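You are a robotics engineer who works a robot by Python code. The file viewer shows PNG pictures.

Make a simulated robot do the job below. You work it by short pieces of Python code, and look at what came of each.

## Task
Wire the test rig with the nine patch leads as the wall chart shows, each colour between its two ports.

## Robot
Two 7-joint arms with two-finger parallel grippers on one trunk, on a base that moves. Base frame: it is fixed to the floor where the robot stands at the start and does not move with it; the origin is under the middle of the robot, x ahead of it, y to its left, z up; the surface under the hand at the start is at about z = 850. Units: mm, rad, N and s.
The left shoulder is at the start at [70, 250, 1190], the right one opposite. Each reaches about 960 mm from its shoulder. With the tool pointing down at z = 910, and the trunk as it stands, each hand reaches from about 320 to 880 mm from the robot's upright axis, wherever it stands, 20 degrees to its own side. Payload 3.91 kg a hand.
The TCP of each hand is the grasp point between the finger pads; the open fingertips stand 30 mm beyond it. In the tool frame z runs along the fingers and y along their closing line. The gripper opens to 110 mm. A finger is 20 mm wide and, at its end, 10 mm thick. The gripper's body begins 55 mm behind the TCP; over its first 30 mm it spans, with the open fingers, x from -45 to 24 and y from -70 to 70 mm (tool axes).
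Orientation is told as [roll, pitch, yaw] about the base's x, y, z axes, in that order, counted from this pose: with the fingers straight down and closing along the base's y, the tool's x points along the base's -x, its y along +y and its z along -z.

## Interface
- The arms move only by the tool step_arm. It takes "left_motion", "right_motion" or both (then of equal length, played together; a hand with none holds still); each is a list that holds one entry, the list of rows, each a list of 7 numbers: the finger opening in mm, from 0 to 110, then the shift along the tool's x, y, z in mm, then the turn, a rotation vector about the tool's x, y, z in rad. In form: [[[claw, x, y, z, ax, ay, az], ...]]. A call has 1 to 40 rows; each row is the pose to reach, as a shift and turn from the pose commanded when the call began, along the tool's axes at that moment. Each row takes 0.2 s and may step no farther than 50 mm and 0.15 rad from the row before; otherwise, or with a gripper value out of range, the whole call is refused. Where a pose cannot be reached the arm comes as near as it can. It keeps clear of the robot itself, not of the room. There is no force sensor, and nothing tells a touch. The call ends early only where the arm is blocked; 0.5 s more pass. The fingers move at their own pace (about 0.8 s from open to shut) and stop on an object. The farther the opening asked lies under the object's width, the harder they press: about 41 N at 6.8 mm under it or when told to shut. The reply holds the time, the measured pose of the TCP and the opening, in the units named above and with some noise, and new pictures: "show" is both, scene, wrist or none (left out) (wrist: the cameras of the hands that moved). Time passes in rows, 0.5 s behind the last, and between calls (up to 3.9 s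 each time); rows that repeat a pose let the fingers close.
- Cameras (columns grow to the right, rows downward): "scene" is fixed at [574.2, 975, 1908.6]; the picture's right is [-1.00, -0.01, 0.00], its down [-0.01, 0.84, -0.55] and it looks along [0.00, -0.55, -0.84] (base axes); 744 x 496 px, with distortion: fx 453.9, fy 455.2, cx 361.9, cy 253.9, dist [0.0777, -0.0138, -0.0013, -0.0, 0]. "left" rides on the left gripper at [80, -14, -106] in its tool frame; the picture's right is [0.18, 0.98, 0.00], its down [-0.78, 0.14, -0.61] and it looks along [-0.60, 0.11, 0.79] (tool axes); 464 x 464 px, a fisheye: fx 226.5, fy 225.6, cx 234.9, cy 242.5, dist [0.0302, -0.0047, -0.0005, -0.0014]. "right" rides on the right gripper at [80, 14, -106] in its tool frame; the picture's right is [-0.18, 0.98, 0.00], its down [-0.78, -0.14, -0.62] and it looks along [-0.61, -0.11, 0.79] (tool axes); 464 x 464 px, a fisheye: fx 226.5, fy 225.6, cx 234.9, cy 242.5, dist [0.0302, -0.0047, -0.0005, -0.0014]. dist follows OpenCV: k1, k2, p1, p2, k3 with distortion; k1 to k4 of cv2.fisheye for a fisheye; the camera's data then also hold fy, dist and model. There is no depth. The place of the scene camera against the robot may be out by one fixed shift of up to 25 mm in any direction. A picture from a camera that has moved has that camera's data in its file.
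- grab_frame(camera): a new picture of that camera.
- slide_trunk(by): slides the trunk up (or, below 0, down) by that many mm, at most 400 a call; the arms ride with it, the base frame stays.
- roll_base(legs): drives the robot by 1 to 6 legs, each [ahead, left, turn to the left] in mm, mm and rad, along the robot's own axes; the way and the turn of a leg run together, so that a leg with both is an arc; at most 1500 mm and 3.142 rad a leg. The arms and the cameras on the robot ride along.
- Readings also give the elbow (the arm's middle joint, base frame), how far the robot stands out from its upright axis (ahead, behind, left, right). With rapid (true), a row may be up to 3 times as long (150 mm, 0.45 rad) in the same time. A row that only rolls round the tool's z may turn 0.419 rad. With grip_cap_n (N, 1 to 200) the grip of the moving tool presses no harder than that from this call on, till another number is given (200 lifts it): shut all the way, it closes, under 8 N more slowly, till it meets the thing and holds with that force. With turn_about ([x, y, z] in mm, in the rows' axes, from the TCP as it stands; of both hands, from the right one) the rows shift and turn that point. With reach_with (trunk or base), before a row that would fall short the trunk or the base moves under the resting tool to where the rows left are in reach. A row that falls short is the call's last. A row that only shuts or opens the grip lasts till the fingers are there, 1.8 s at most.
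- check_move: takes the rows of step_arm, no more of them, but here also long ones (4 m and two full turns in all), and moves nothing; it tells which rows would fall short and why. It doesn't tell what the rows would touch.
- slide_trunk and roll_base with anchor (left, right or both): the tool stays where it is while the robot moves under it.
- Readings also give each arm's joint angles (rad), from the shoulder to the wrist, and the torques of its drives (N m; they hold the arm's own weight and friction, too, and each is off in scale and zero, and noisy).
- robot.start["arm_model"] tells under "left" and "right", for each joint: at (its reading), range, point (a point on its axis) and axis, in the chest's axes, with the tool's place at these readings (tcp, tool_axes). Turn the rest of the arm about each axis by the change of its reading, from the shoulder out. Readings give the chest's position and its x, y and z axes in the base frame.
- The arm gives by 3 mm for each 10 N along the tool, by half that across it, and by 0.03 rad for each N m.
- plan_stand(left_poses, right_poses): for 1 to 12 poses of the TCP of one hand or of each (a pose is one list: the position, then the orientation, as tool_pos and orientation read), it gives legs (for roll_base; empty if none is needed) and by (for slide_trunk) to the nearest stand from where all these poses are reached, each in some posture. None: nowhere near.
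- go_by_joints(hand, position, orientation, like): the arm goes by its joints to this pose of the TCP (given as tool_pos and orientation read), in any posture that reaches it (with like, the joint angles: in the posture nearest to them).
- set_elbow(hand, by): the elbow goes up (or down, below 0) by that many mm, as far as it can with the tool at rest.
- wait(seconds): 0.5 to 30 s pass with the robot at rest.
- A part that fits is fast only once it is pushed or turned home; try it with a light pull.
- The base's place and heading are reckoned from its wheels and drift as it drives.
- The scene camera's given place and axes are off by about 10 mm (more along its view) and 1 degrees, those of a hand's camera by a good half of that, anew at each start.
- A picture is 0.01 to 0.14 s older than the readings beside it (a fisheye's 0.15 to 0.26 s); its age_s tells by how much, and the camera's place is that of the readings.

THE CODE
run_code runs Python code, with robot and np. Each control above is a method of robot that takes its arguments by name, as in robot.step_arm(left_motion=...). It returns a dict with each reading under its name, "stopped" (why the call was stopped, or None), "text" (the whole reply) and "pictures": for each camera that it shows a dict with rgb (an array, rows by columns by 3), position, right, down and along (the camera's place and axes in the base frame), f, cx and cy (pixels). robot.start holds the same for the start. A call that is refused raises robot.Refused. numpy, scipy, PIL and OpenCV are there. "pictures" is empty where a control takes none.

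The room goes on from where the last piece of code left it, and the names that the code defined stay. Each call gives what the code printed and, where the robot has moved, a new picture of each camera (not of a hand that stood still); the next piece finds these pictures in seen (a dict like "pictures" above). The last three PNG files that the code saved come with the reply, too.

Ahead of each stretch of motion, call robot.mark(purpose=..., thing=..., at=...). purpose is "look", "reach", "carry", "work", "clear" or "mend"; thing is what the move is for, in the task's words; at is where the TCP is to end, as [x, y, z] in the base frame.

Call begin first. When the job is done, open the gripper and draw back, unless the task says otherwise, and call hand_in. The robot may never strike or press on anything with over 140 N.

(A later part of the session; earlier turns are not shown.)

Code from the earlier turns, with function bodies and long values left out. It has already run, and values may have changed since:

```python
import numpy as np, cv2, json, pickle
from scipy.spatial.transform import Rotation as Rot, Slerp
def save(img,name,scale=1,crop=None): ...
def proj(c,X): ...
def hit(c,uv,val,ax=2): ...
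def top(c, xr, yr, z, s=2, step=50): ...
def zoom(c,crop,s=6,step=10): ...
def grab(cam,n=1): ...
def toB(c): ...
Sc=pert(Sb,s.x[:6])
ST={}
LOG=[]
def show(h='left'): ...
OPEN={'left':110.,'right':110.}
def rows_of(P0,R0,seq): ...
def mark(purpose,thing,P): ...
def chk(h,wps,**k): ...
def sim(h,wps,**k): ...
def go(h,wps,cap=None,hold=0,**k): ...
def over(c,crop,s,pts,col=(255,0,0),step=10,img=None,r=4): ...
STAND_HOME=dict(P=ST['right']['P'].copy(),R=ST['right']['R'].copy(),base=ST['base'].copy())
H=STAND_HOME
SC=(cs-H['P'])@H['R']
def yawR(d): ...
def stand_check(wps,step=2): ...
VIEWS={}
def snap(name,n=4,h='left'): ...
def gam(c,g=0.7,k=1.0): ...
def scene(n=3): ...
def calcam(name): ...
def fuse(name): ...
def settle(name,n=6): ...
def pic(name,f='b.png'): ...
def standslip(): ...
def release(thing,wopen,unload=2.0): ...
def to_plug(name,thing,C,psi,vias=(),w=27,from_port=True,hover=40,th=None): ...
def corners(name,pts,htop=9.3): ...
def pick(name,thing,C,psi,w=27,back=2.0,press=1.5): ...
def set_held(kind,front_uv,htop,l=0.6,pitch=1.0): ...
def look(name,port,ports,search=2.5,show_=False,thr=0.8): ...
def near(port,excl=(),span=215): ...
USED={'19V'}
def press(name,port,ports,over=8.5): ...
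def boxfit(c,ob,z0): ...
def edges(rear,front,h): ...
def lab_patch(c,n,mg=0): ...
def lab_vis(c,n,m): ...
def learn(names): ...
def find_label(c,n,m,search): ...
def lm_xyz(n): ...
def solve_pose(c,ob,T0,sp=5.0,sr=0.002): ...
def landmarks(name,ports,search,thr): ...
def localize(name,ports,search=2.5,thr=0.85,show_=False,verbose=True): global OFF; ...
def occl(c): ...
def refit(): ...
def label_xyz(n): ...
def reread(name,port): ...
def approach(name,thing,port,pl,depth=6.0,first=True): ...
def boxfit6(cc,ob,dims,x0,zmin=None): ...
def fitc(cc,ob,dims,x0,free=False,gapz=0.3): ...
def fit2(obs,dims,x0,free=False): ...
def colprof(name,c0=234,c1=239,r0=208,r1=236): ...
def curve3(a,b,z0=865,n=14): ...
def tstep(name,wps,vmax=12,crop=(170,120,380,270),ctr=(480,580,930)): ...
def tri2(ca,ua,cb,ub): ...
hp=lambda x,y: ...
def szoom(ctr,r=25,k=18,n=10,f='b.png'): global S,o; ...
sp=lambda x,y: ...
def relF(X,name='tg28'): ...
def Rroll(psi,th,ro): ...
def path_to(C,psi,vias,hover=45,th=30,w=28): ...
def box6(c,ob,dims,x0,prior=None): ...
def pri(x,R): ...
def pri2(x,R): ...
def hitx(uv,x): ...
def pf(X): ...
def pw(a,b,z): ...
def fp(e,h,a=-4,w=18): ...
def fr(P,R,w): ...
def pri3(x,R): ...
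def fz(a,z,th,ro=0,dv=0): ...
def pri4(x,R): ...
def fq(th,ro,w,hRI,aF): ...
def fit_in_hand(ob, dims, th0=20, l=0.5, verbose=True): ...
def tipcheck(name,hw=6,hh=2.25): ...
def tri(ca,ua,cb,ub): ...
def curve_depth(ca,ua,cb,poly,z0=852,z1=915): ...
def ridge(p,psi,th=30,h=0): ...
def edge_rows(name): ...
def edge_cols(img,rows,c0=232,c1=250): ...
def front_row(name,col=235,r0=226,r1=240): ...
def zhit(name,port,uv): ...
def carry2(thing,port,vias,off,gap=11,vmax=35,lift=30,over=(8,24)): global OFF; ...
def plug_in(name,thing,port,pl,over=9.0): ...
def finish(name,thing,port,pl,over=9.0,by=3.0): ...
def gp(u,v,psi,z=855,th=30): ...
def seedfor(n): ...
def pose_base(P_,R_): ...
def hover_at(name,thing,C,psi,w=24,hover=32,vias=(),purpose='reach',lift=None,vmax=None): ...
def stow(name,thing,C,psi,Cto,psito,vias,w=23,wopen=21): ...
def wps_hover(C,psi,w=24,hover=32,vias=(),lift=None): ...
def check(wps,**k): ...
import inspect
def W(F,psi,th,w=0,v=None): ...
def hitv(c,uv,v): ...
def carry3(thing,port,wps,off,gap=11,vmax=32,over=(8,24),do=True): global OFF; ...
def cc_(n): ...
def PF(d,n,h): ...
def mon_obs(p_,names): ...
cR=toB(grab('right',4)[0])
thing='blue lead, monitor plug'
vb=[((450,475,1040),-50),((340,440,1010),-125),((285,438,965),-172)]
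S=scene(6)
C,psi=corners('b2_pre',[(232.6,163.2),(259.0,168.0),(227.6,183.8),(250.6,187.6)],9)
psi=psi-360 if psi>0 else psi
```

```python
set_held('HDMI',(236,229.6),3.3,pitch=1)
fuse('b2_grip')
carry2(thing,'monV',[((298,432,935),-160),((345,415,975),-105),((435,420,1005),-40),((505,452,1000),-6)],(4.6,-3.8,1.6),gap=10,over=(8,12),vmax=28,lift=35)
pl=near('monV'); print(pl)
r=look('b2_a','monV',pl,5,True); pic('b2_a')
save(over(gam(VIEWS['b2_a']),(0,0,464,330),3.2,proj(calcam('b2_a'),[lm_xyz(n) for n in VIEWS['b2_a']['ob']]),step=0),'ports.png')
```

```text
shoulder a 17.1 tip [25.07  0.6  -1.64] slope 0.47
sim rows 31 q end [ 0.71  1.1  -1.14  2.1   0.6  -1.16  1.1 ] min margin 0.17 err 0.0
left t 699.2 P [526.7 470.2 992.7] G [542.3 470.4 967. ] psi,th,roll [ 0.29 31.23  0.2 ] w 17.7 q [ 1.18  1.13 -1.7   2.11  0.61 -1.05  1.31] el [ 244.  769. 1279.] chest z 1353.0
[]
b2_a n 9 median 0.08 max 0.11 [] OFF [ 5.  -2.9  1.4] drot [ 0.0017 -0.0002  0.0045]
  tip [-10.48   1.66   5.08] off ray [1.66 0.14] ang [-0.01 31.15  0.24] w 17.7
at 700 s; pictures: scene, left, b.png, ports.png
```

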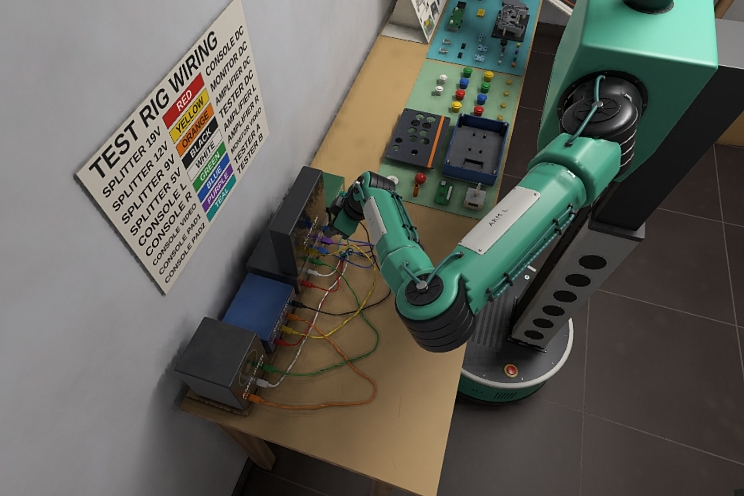

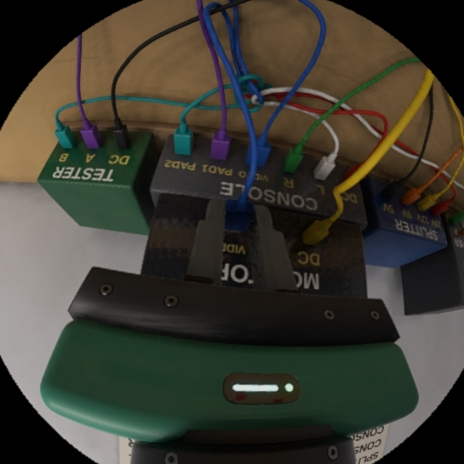

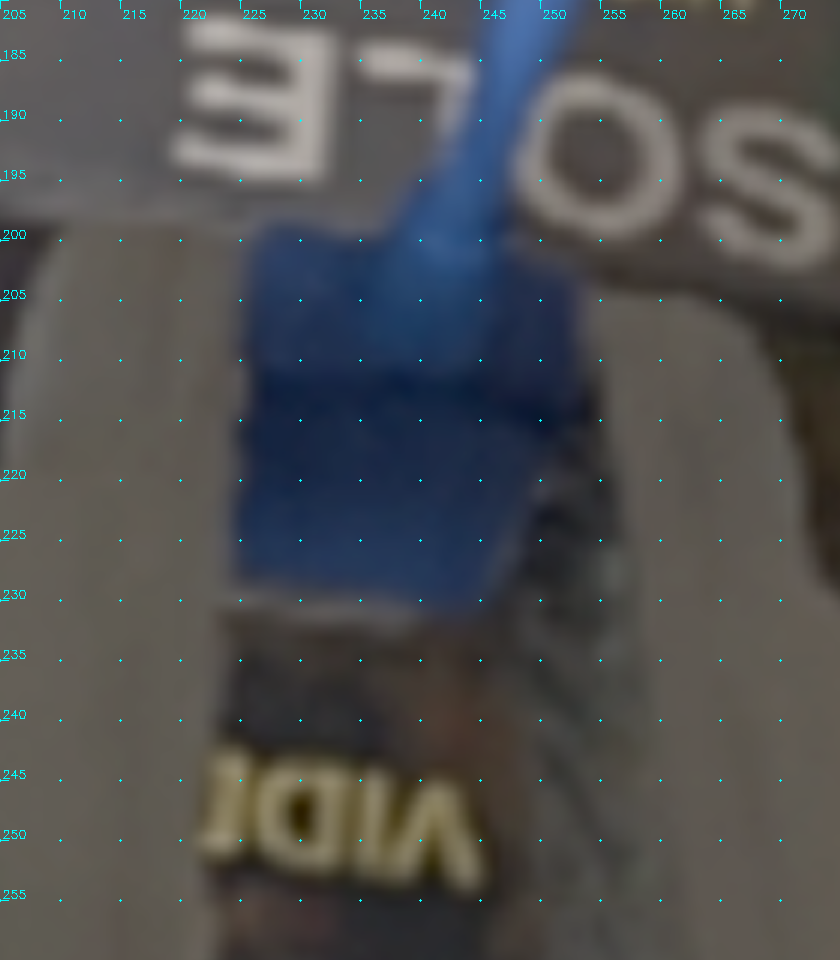

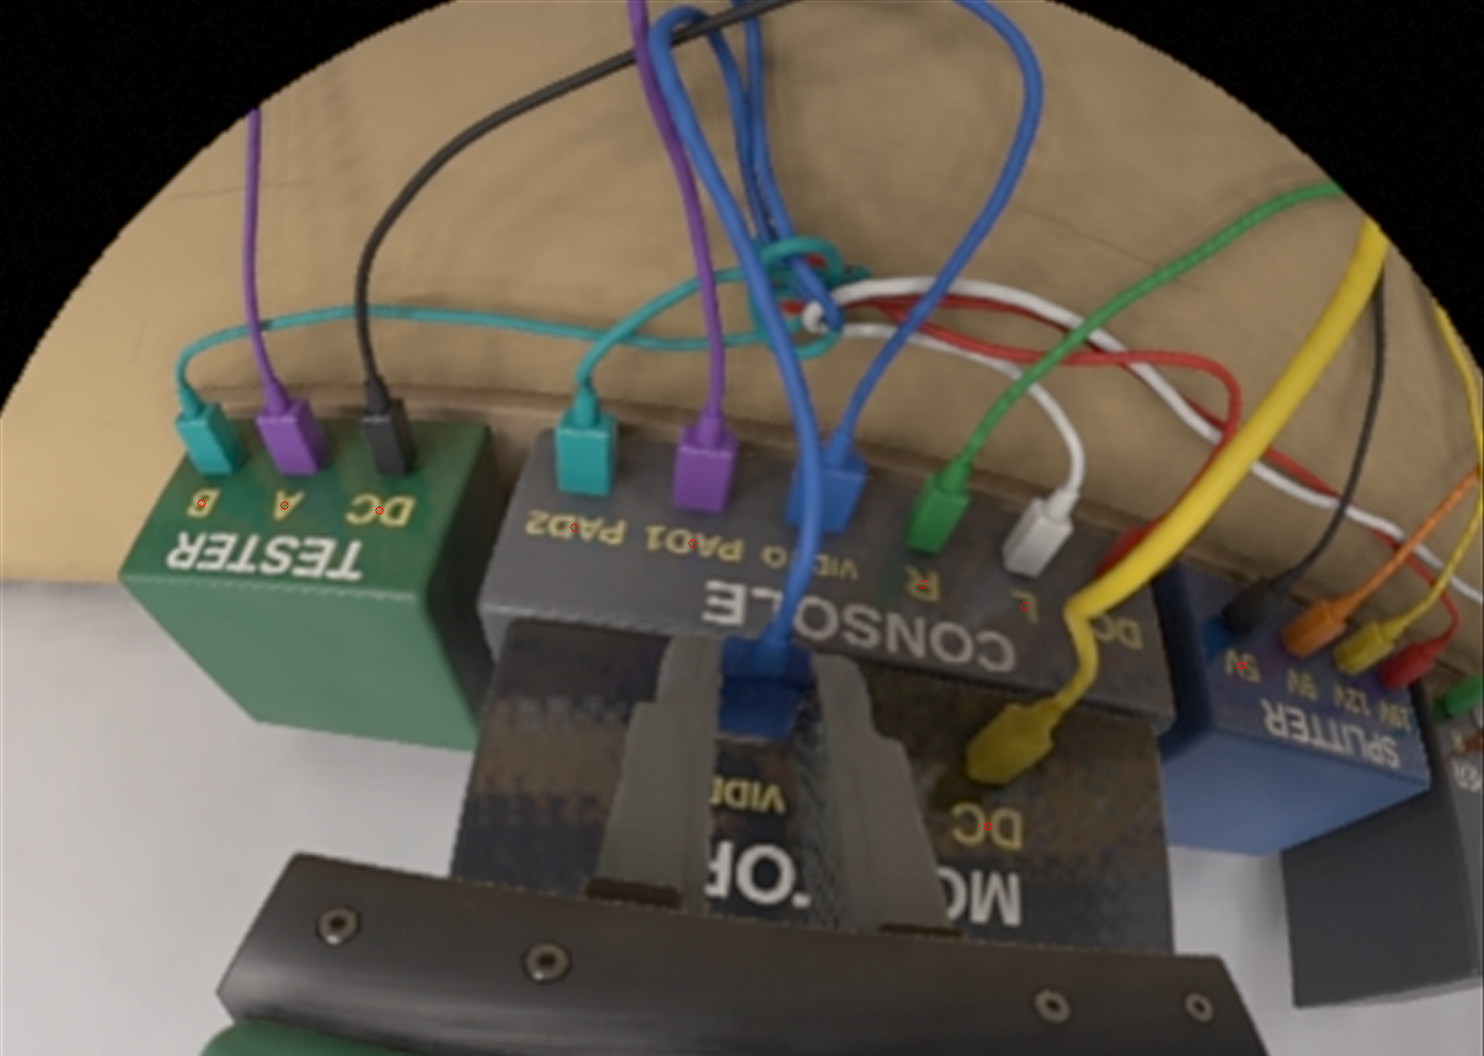

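```python
plug_in('b2',thing,'monV',pl); print(zhit('b2_e','monV',(235,229.7)) if 'b2_e' in VIEWS else '')
```

```text
b2_b n 10 median 0.06 max 0.12 [] OFF [ 4.5 -4.2  1.9] drot [0.0021 0.     0.004 ]
  tip [-3.24 -1.09  0.19] off ray [-1.09 -1.33] ang [-0.01 31.23  0.24] w 17.7
b2_b0 n 9 median 0.05 max 0.10 [] OFF [ 4.9 -4.1  1. ] drot [ 0.0007 -0.0001  0.0044]
  tip [-2.94 -0.14  1.6 ] off ray [-0.14  0.22] ang [-0.02 31.25  0.22] w 17.7
b2_c n 10 median 0.06 max 0.12 [] OFF [ 5.  -3.8  2.4] drot [ 0.001  -0.0007  0.0038]
  tip [2.15 0.11 0.09] off ray [0.11 1.1 ] ang [-0.09 30.99  0.2 ] w 17.7
  force [ 8.2 -0.3 -2.9]
not entered? 2.3389836513823385
False {'ampDC', '9V', 'ampR', 'conL', '12V', 'monDC', '19V', 'tDC', 'PAD1', 'conR', 'PAD2', 'conV', 'tA', 'tB', 'ampL', '5V', 'conDC'}
at 704 s; pictures: scene, left, b.png
```

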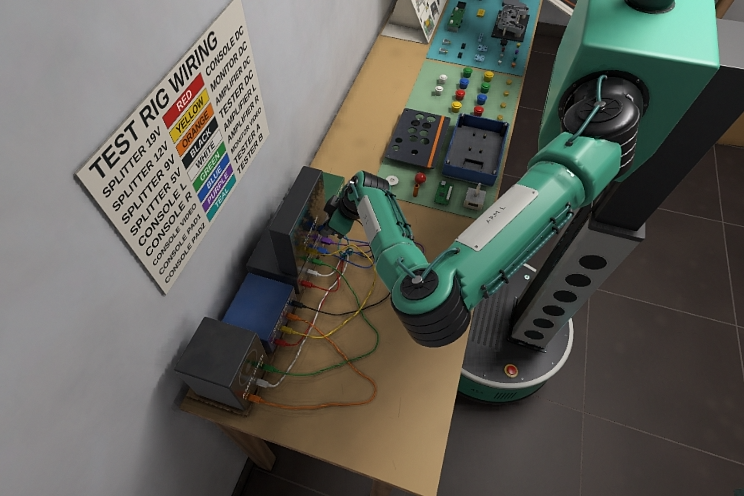

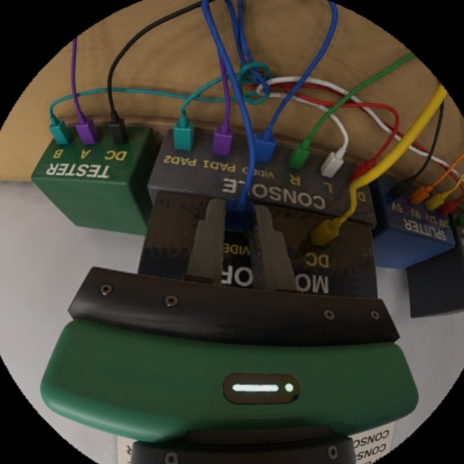

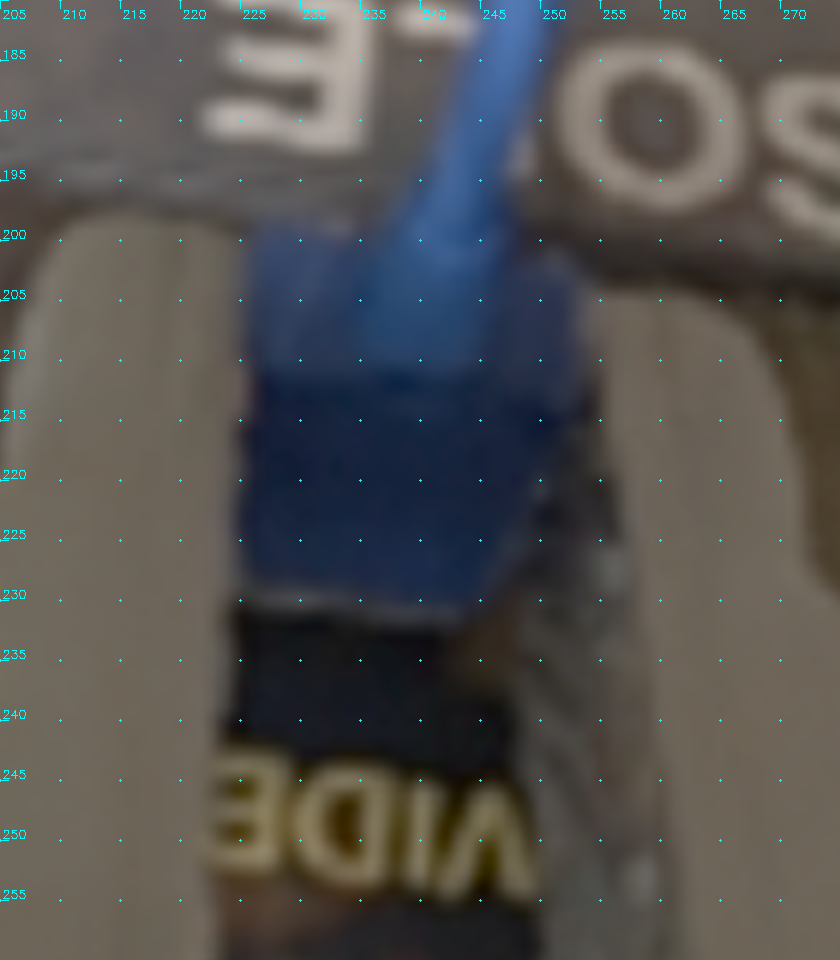

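```python
ok=finish('b2',thing,'monV',pl,over=9.0); print(ok, len(USED))
for n in ('b2_d','b2_e'):
    if n in VIEWS: print(zhit(n,'monV',(235,229.8)))
print(zhit('b1_e','conV',(235,230.5)))
```

```text
b2_d n 10 median 0.07 max 0.13 [] OFF [ 5.4 -3.9  1.8] drot [ 0.0006 -0.0008  0.0031]
  tip [ 7.54 -0.03  0.08] off ray [-0.03  3.62] ang [ 0.08 30.18 -0.02] w 17.8
  expected home 7.8 force [20.3 -0.4 -2. ]
b2_e n 10 median 0.05 max 0.11 [] OFF [ 4.8 -3.   1.9] drot [ 0.0012 -0.0002  0.0027]
  tip [ 7.4  -0.04  0.13] off ray [-0.04  3.61] ang [ 0.12 31.45  0.  ] w 17.8
  moved by -0.14 force [-2.2 -0.8 -1.4]
HOLDS
True 18
[0.   1.39 5.05]
[0.   1.39 4.82]
[0.   1.69 4.77]
at 707 s; pictures: scene, left, b.png
```

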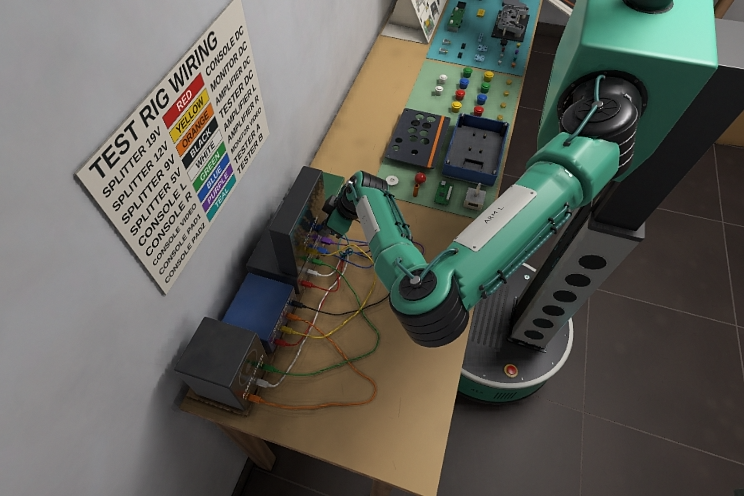

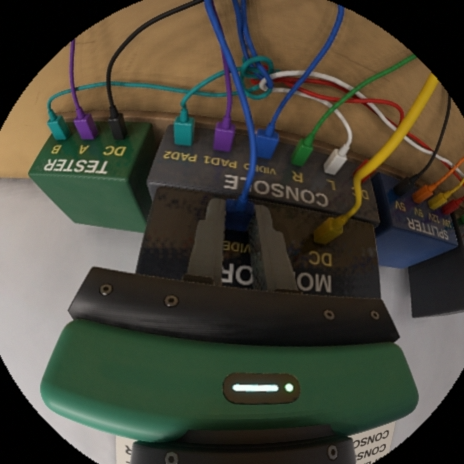

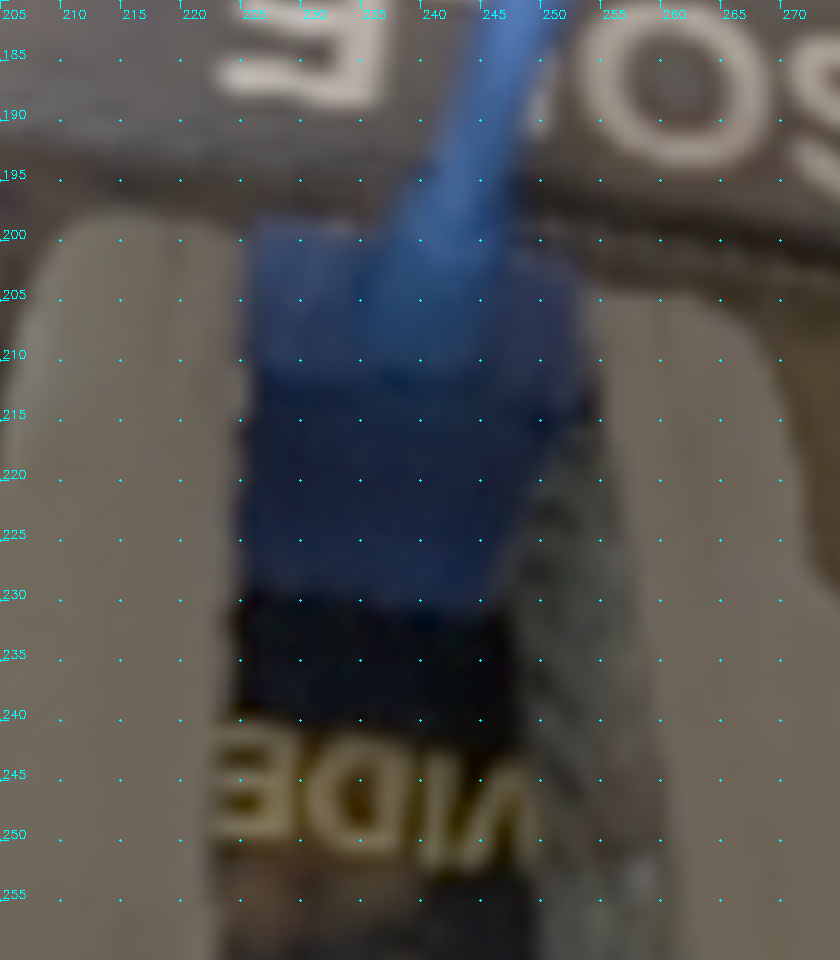

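```python
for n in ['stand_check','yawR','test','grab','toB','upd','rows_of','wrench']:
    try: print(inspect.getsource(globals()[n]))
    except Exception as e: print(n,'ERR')
print(STAND_HOME if not isinstance(STAND_HOME,dict) else {k:(np.round(v,3) if isinstance(v,np.ndarray) else v) for k,v in STAND_HOME.items()})
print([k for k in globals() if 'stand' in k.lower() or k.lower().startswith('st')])
print(ST['right']['P'].round(1),ST['right']['q'].round(2), ST['right']['R'].round(3))
print([ (k,type(v)) for k,v in robot.start['pictures'].items()])
S0=dict(Sc,rgb=robot.start['pictures']['scene']['rgb']); save(zoom(gam(S0),(280,100,520,380),4,20),'a.png')
```

```text
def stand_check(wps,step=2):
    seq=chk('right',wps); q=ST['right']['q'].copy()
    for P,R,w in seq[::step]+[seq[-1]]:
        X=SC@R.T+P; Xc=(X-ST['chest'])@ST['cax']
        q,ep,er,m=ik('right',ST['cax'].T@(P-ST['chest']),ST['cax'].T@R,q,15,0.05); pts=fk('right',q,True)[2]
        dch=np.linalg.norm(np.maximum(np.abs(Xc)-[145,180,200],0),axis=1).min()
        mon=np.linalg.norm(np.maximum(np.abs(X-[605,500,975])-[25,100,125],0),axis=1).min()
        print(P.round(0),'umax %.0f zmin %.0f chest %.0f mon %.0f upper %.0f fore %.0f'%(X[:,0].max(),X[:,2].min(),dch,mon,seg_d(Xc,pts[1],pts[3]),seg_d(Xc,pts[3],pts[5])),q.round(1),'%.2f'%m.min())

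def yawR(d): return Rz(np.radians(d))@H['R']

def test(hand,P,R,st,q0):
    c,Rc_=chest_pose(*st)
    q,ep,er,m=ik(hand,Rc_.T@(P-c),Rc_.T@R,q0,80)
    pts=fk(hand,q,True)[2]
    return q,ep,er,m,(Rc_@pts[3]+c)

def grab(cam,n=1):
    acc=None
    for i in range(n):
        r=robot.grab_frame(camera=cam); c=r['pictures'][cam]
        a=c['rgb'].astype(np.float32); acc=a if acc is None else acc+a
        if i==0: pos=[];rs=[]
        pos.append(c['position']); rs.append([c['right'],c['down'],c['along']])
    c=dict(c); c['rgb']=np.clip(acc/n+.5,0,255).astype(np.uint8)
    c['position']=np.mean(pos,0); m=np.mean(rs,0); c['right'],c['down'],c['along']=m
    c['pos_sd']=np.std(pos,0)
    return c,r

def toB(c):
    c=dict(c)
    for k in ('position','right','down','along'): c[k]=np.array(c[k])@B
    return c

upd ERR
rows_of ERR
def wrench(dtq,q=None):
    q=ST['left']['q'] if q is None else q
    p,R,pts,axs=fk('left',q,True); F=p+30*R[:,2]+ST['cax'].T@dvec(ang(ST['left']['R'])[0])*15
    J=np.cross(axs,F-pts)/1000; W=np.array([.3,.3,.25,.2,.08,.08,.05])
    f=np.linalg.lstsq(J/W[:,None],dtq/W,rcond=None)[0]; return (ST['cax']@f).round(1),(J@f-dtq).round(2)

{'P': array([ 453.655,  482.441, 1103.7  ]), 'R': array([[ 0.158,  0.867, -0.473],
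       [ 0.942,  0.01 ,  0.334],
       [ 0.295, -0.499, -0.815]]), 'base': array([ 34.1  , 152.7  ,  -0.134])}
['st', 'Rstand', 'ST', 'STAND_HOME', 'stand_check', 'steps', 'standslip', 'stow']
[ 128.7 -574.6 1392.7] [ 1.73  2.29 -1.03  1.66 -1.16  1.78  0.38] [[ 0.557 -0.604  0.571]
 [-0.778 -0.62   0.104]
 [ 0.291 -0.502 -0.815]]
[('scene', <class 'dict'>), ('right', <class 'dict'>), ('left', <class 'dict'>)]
at 707 s; pictures: a.png
```

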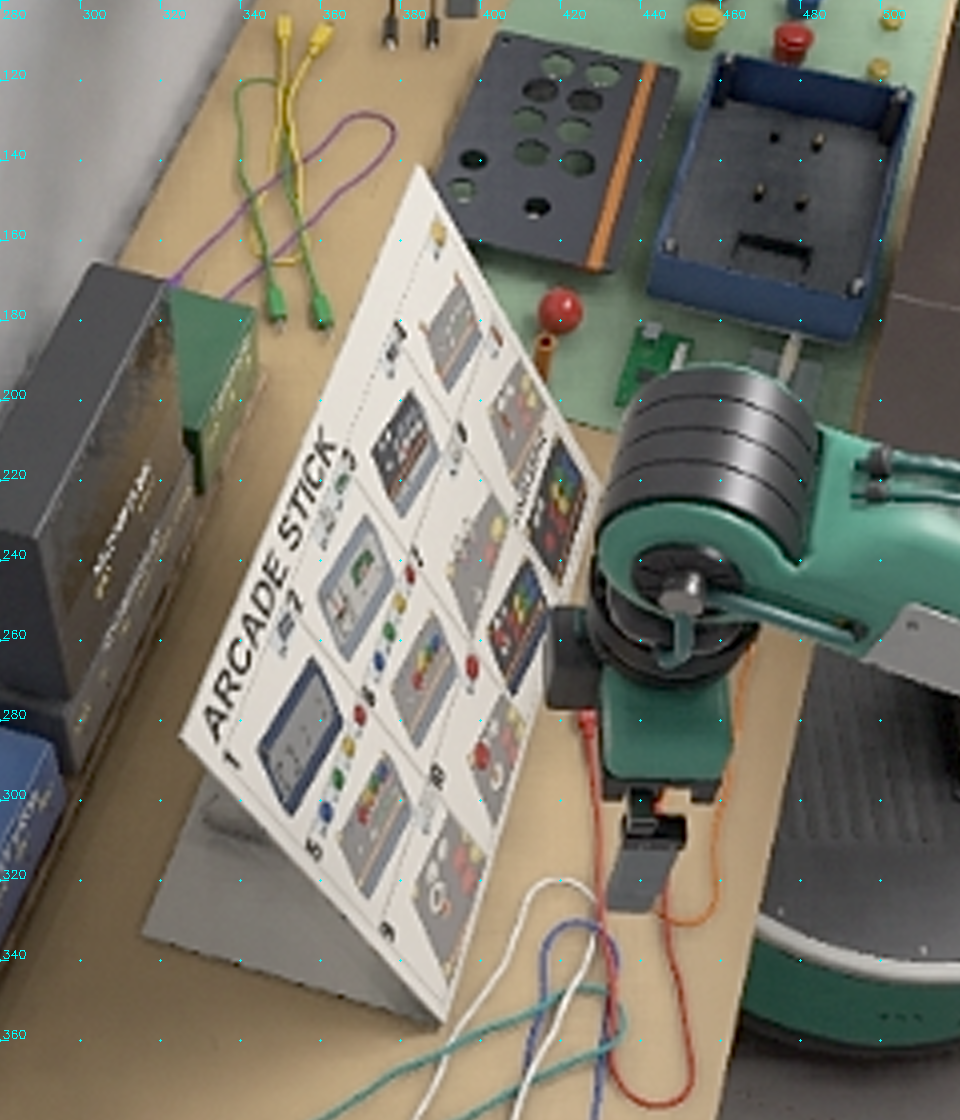

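```python
release(thing,27)
s=ST['left']
wo=[(s['P']+[-8,0,34],s['R'],None,18),W((500,500,1060),-8,31,27),W((430,700,1090),-35,32,27),W((420,830,1070),-55,33,27)]
sim('left',wo); mark('clear',thing,wo[-1][0]); go('left',wo); show()
c=settle('out',8); S=scene(12); SREF=S
save(zoom(gam(c,0.6),(0,0,464,300),3,50),'b.png'); save(top(gam(S),(180,640),(220,920),852,1.8,50),'a.png')
print((SC@STAND_HOME['R'].T+STAND_HOME['P']).round(0)[[0,-1]],SC.shape)
Xh=SC@STAND_HOME['R'].T+STAND_HOME['P']; print(Xh.min(0).round(0),Xh.max(0).round(0)); print(H.keys(), H['P'],np.abs(H['R']-STAND_HOME['R']).max())
print({k:v for k,v in LOG[-1].items() if 'stand' in k or 'out' in k or 'ahead' in k})
```

```text
sim rows 15 q end [ 1.24  1.75 -1.59  1.47  2.28 -1.12 -1.48] min margin 0.24 err 0.0
left t 711.9 P [ 411.5  843.6 1095.7] G [ 420.6  830.1 1070.6] psi,th,roll [-55.23  33.06  -0.43] w 26.6 q [ 1.46  1.76 -1.74  1.48  2.22 -1.17 -1.44] el [  15.  815. 1356.] chest z 1350.0
[[ 308.  266.  850.]
 [ 461.  692. 1111.]] (63, 3)
[308. 266. 850.] [ 503.  692. 1111.]
dict_keys(['P', 'R', 'base']) [ 453.65538735  482.44148819 1103.7       ] 0.0
{'stands out': [449.0, 290.0, 833.0, 851.0]}
at 712 s; pictures: scene, left, b.png, a.png
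```

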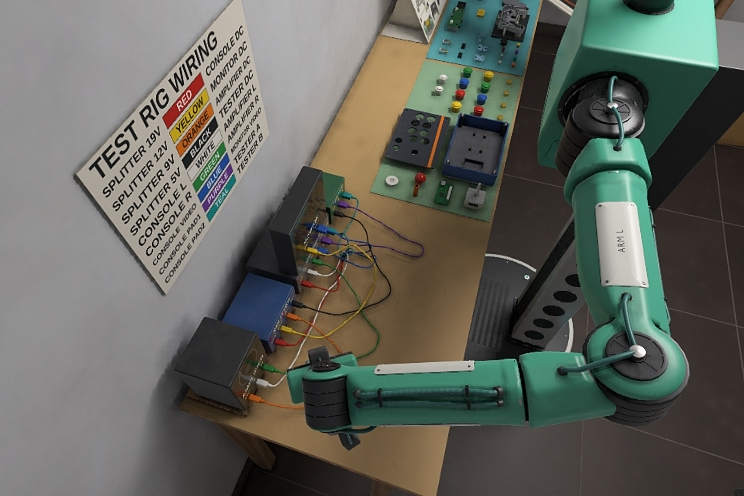

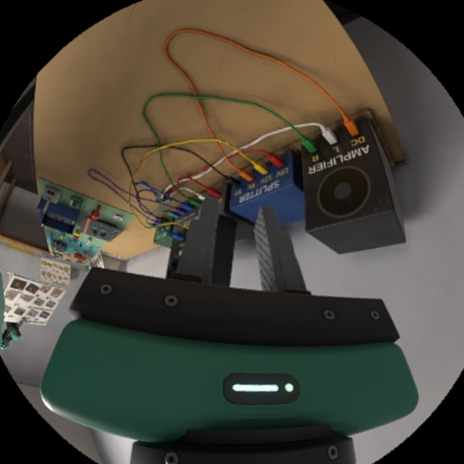

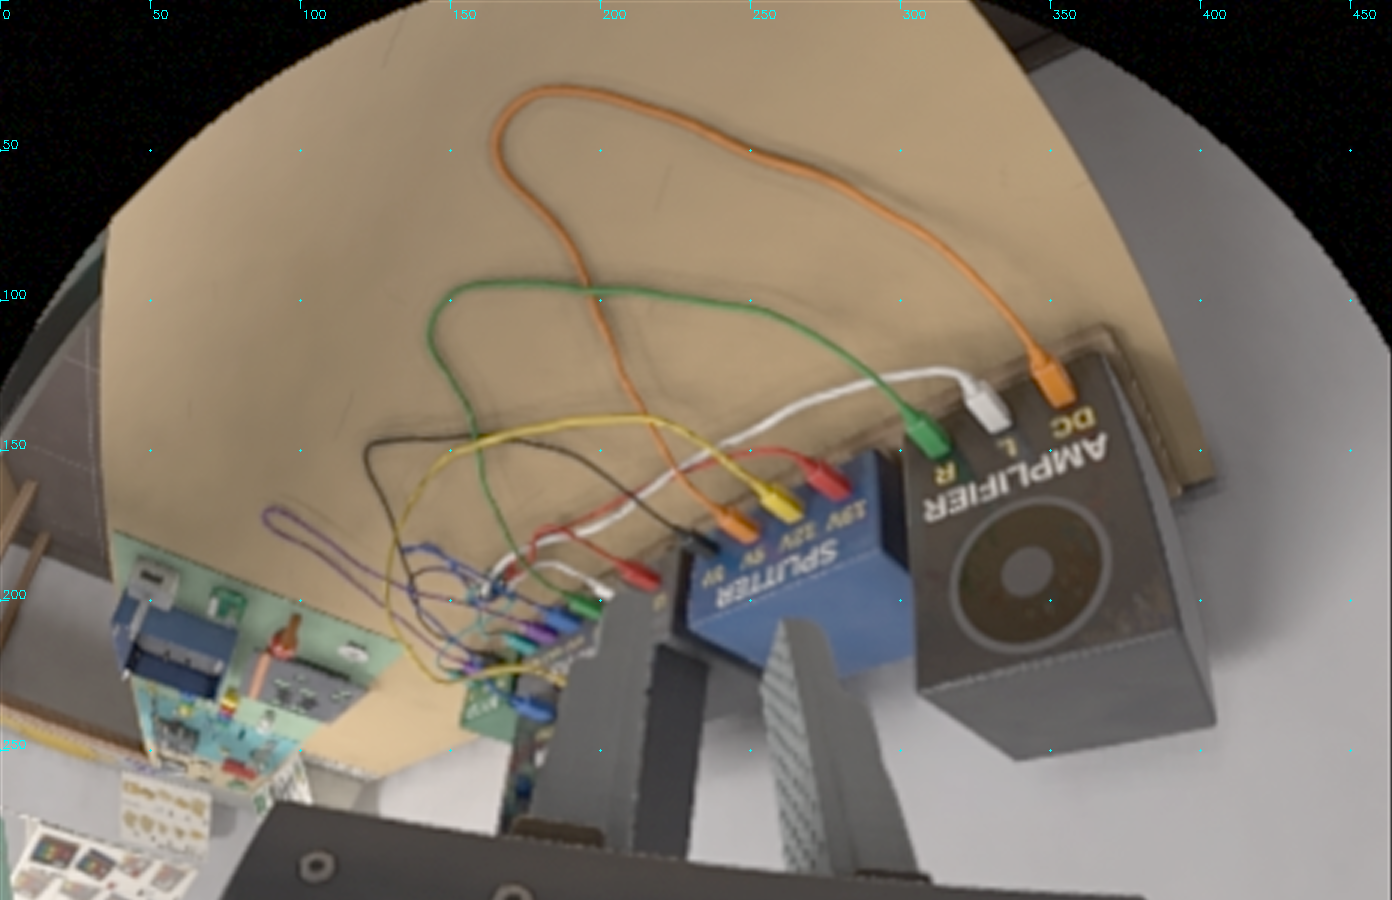

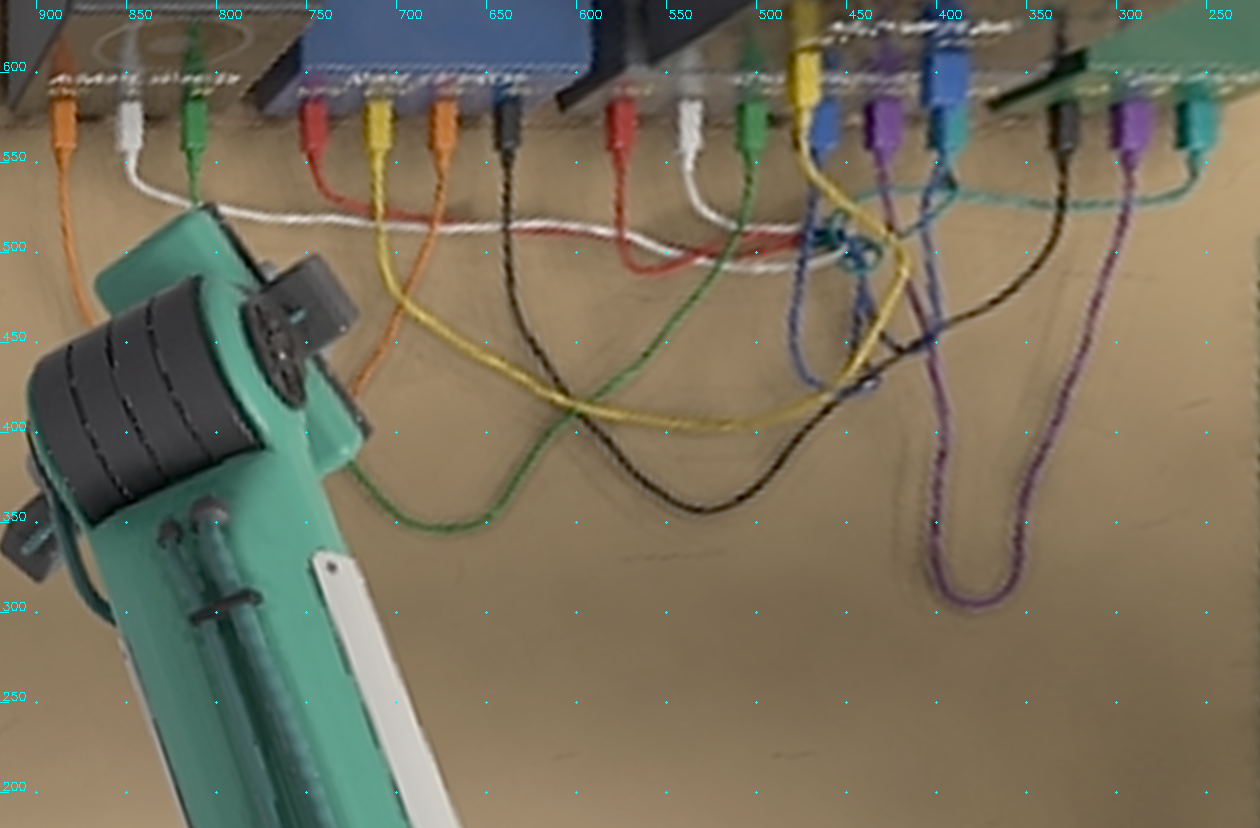

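```python
cR=toB(grab('right',6)[0]); save(zoom(gam(cR,0.7),(160,0,400,300),4,20),'b.png')
# the stand's points in the right camera, carried back to its home place
Tn=(ST['right']['P'],ST['right']['R']); 
def to_home(c):
    c=dict(c); Rr=H['R']@Tn[1].T
    c['position']=Rr@(c['position']-Tn[0])+H['P']
    for k in('right','down','along'): c[k]=Rr@c[k]
    return c
cH=to_home(cR); print(cH['position'].round(0))
save(top(gam(cH,0.7),(280,540),(230,740),854,2.2,50),'a.png')
save(zoom(gam(S0),(300,260,410,370),9,10),'c.png')
print(hit(S0,[(316,334),(390,356),(331,302),(345,310)],854).round(0))
```

```text
[ 530.  523. 1207.]
[[495. 700. 854.]
 [307. 696. 854.]
 [490. 606. 854.]
 [449. 616. 854.]]
at 712 s; pictures: b.png, a.png, c.png
```

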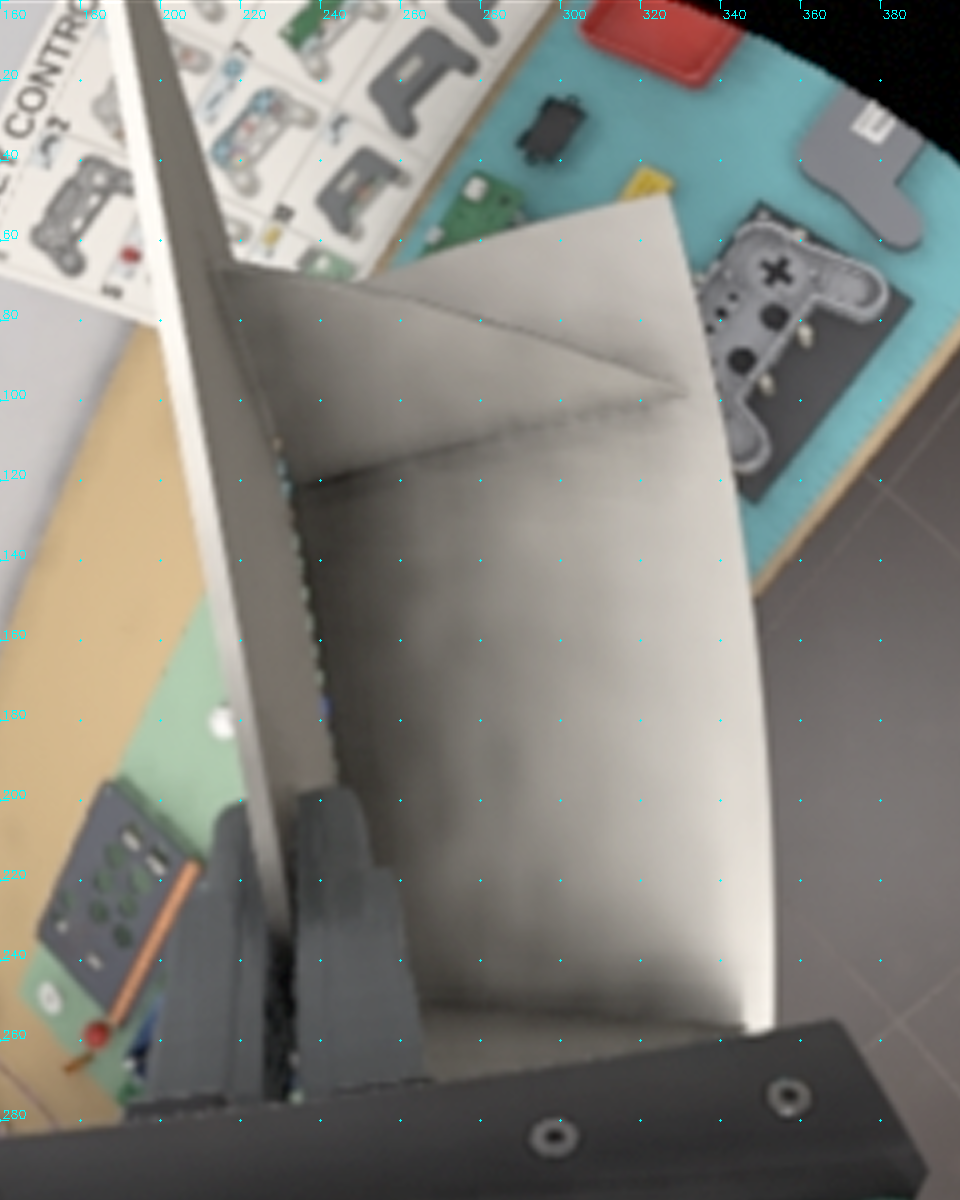

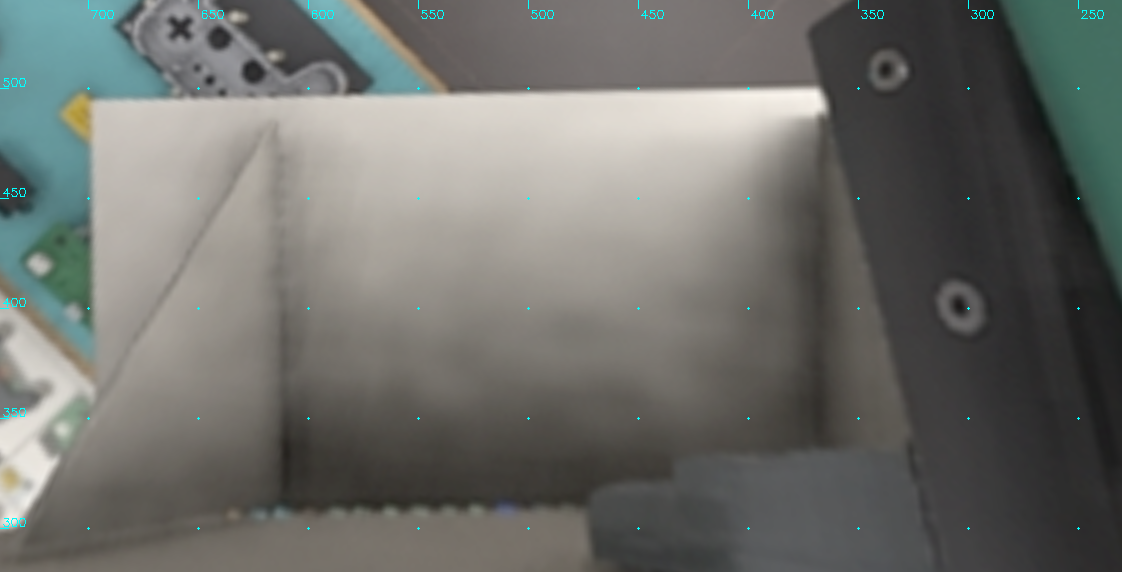

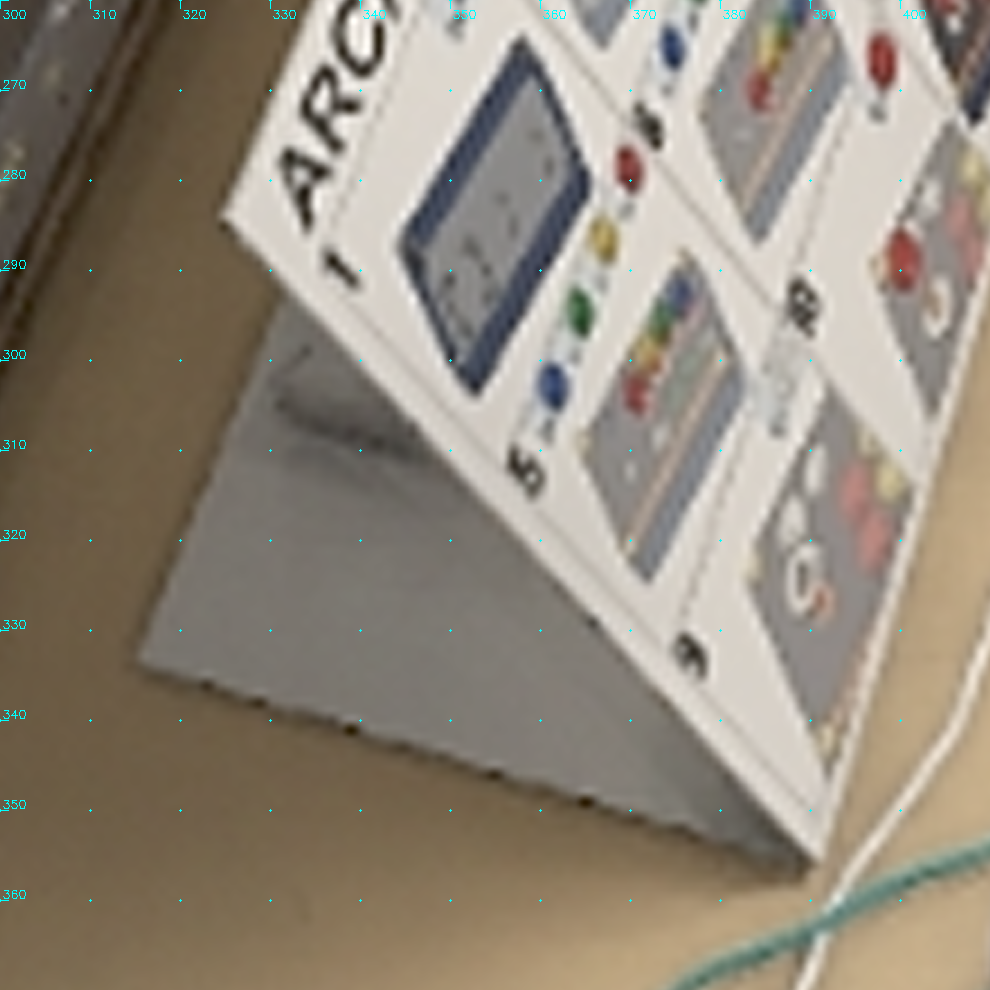

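```python
Rn=ST['right']['R']@H['R'].T; print('yaw now',np.degrees(np.arctan2(Rn[1,0],Rn[0,0])).round(1), Rot.from_matrix(Rn).as_rotvec().round(3))
print('column foot',hit(S,[(512,336),(545,350)],300).round(0),hit(S,[(512,336),(545,350)],400).round(0))
def RW(p,yaw,v=None): return (np.array(p,float),yawR(yaw),None) if v is None else (np.array(p,float),yawR(yaw),None,v)
wb=[RW((290,-470,1405),-118),RW((440,-160,1420),-76),RW((460,200,1420),-18),RW((420,440,1345),0),RW((315,478,1235),0),RW((254,481,1145),0),RW((248,481,1116),0,10)]
print(OPEN)
stand_check(wb,3)
seq=chk('right',wb+[RW((248,481,1104),0),RW((412,481,1104),0)]); s=ST['right']; print(len(seq))
seq=[seq[i] for i in np.unique(np.linspace(0,len(seq)-1,40).round().astype(int))]
r=robot.check_move(right_motion=[rows_of(s['P'],s['R'],[(P_,R_,0) for P_,R_,_ in seq])]); print(r['text'][:600])
```

```text
yaw now -134.8 [ 0.002  0.006 -2.353]
column foot [[ -86.  257.  300.]
 [-207.  273.  300.]] [[ -64.  310.  400.]
 [-177.  325.  400.]]
{'left': 27.0, 'right': 0.0}
38 rows; every row is in reach
[ 137. -568. 1395.] umax 389 zmin 1140 chest 297 mon 870 upper 166 fore 103 [ 1.6  2.3 -1.   1.7 -1.1  1.7  0.4] 0.24
[ 235. -505. 1401.] umax 490 zmin 1147 chest 248 mon 800 upper 168 fore 127 [ 1.5  2.2 -1.   1.8 -1.   1.6  0.4] 0.37
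[ 318. -412. 1408.] umax 565 zmin 1154 chest 188 mon 709 upper 154 fore 143 [ 1.4  2.  -0.9  1.9 -0.9  1.5  0.5] 0.50
[ 374. -296. 1413.] umax 594 zmin 1160 chest 124 mon 567 upper 127 fore 150 [ 1.3  1.7 -0.7  2.  -0.9  1.5  0.6] 0.48
[ 429. -179. 1419.] umax 644 zmin 1165 chest 84 mon 400 upper 120 fore 148 [ 1.3  1.3 -0.6  2.  -1.1  1.7  0.8] 0.35
[ 446.  -53. 1420.] umax 651 zmin 1166 chest 57 mon 231 upper 126 fore 147 [ 1.5  1.  -0.8  2.  -1.   1.6  0.7] 0.38
[ 453.   76. 1420.] umax 621 zmin 1166 chest 70 mon 148 upper 152 fore 139 [ 1.6  0.7 -1.   1.9 -1.   1.6  0.5] 0.43
[ 457.  204. 1416.] umax 570 zmin 1162 chest 115 mon 64 upper 185 fore 114 [ 1.7  0.3 -1.2  1.6 -0.9  1.6  0.3] 0.45
[ 439.  327. 1380.] umax 519 zmin 1127 chest 128 mon 67 upper 210 fore 121 [ 1.7  0.1 -1.3  1.5 -0.9  1.5  0.1] 0.46
[ 410.  437. 1336.] umax 461 zmin 1082 chest 141 mon 119 upper 224 fore 129 [ 1.8 -0.2 -1.4  1.2 -0.9  1.4 -0. ] 0.19
[ 328.  473. 1247.] umax 377 zmin 994 chest 121 mon 203 upper 272 fore 169 [ 1.7 -0.3 -1.5  1.4 -1.   1.2  0.1] 0.12
[ 259.  481. 1151.] umax 309 zmin 897 chest 105 mon 271 upper 311 fore 169 [ 1.5 -0.3 -1.7  1.5 -1.2  1.   0.2] 0.07
[ 249.  481. 1119.] umax 298 zmin 865 chest 118 mon 282 upper 315 fore 169 [ 1.5 -0.3 -1.7  1.5 -1.2  1.   0.2] 0.07
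[ 248.  481. 1116.] umax 297 zmin 862 chest 118 mon 283 upper 310 fore 169 [ 1.4 -0.3 -1.7  1.5 -1.3  1.1  0.2] 0.07
42 rows; every row is in reach
42
every row is in reach
at 712 s; pictures: scene
```

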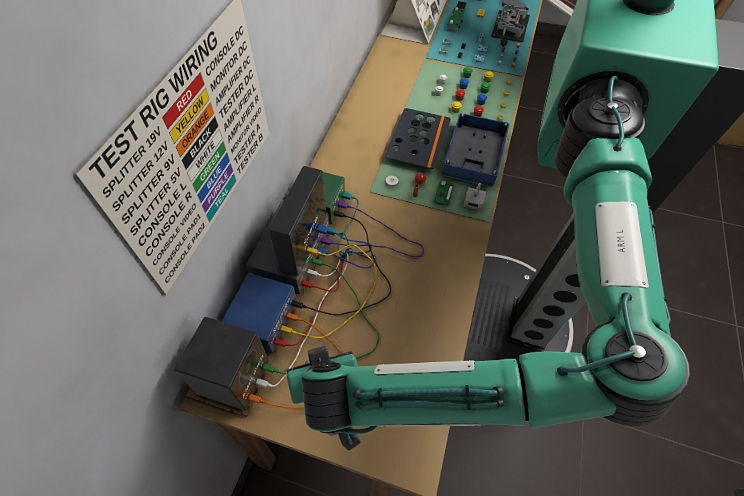

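```python
thing='ARCADE STICK instruction stand'
mark('carry',thing,np.array([414,481,1104.]))
r=go('right',wb,vmax=35); print(r.get('stopped')); show('right'); standslip()
S=scene(8); save(zoom(gam(S),(280,140,560,400),3.8,20),'a.png')
cR=toB(grab('right',4)[0]); save(zoom(gam(cR,0.7),(160,0,464,300),3.4,20),'b.png')
c=snap('st1',4); save(zoom(gam(c,0.6),(0,40,300,300),4,20),'c.png')
```

```text
None
right t 723.1 P [ 247.6  481.9 1114.3] G [ 233.4  491.8 1089.8] psi,th,roll [-89.42 -19.51 -29.8 ] w 2.6 q [ 1.38 -0.32 -1.64  1.57 -1.35  1.09  0.28] el [ 428.   59. 1277.] chest z 1352.0
stand shift px 0.18 0.73 ncc 0.78 w 2.6
at 723 s; pictures: scene, right, a.png, b.png, c.png
```

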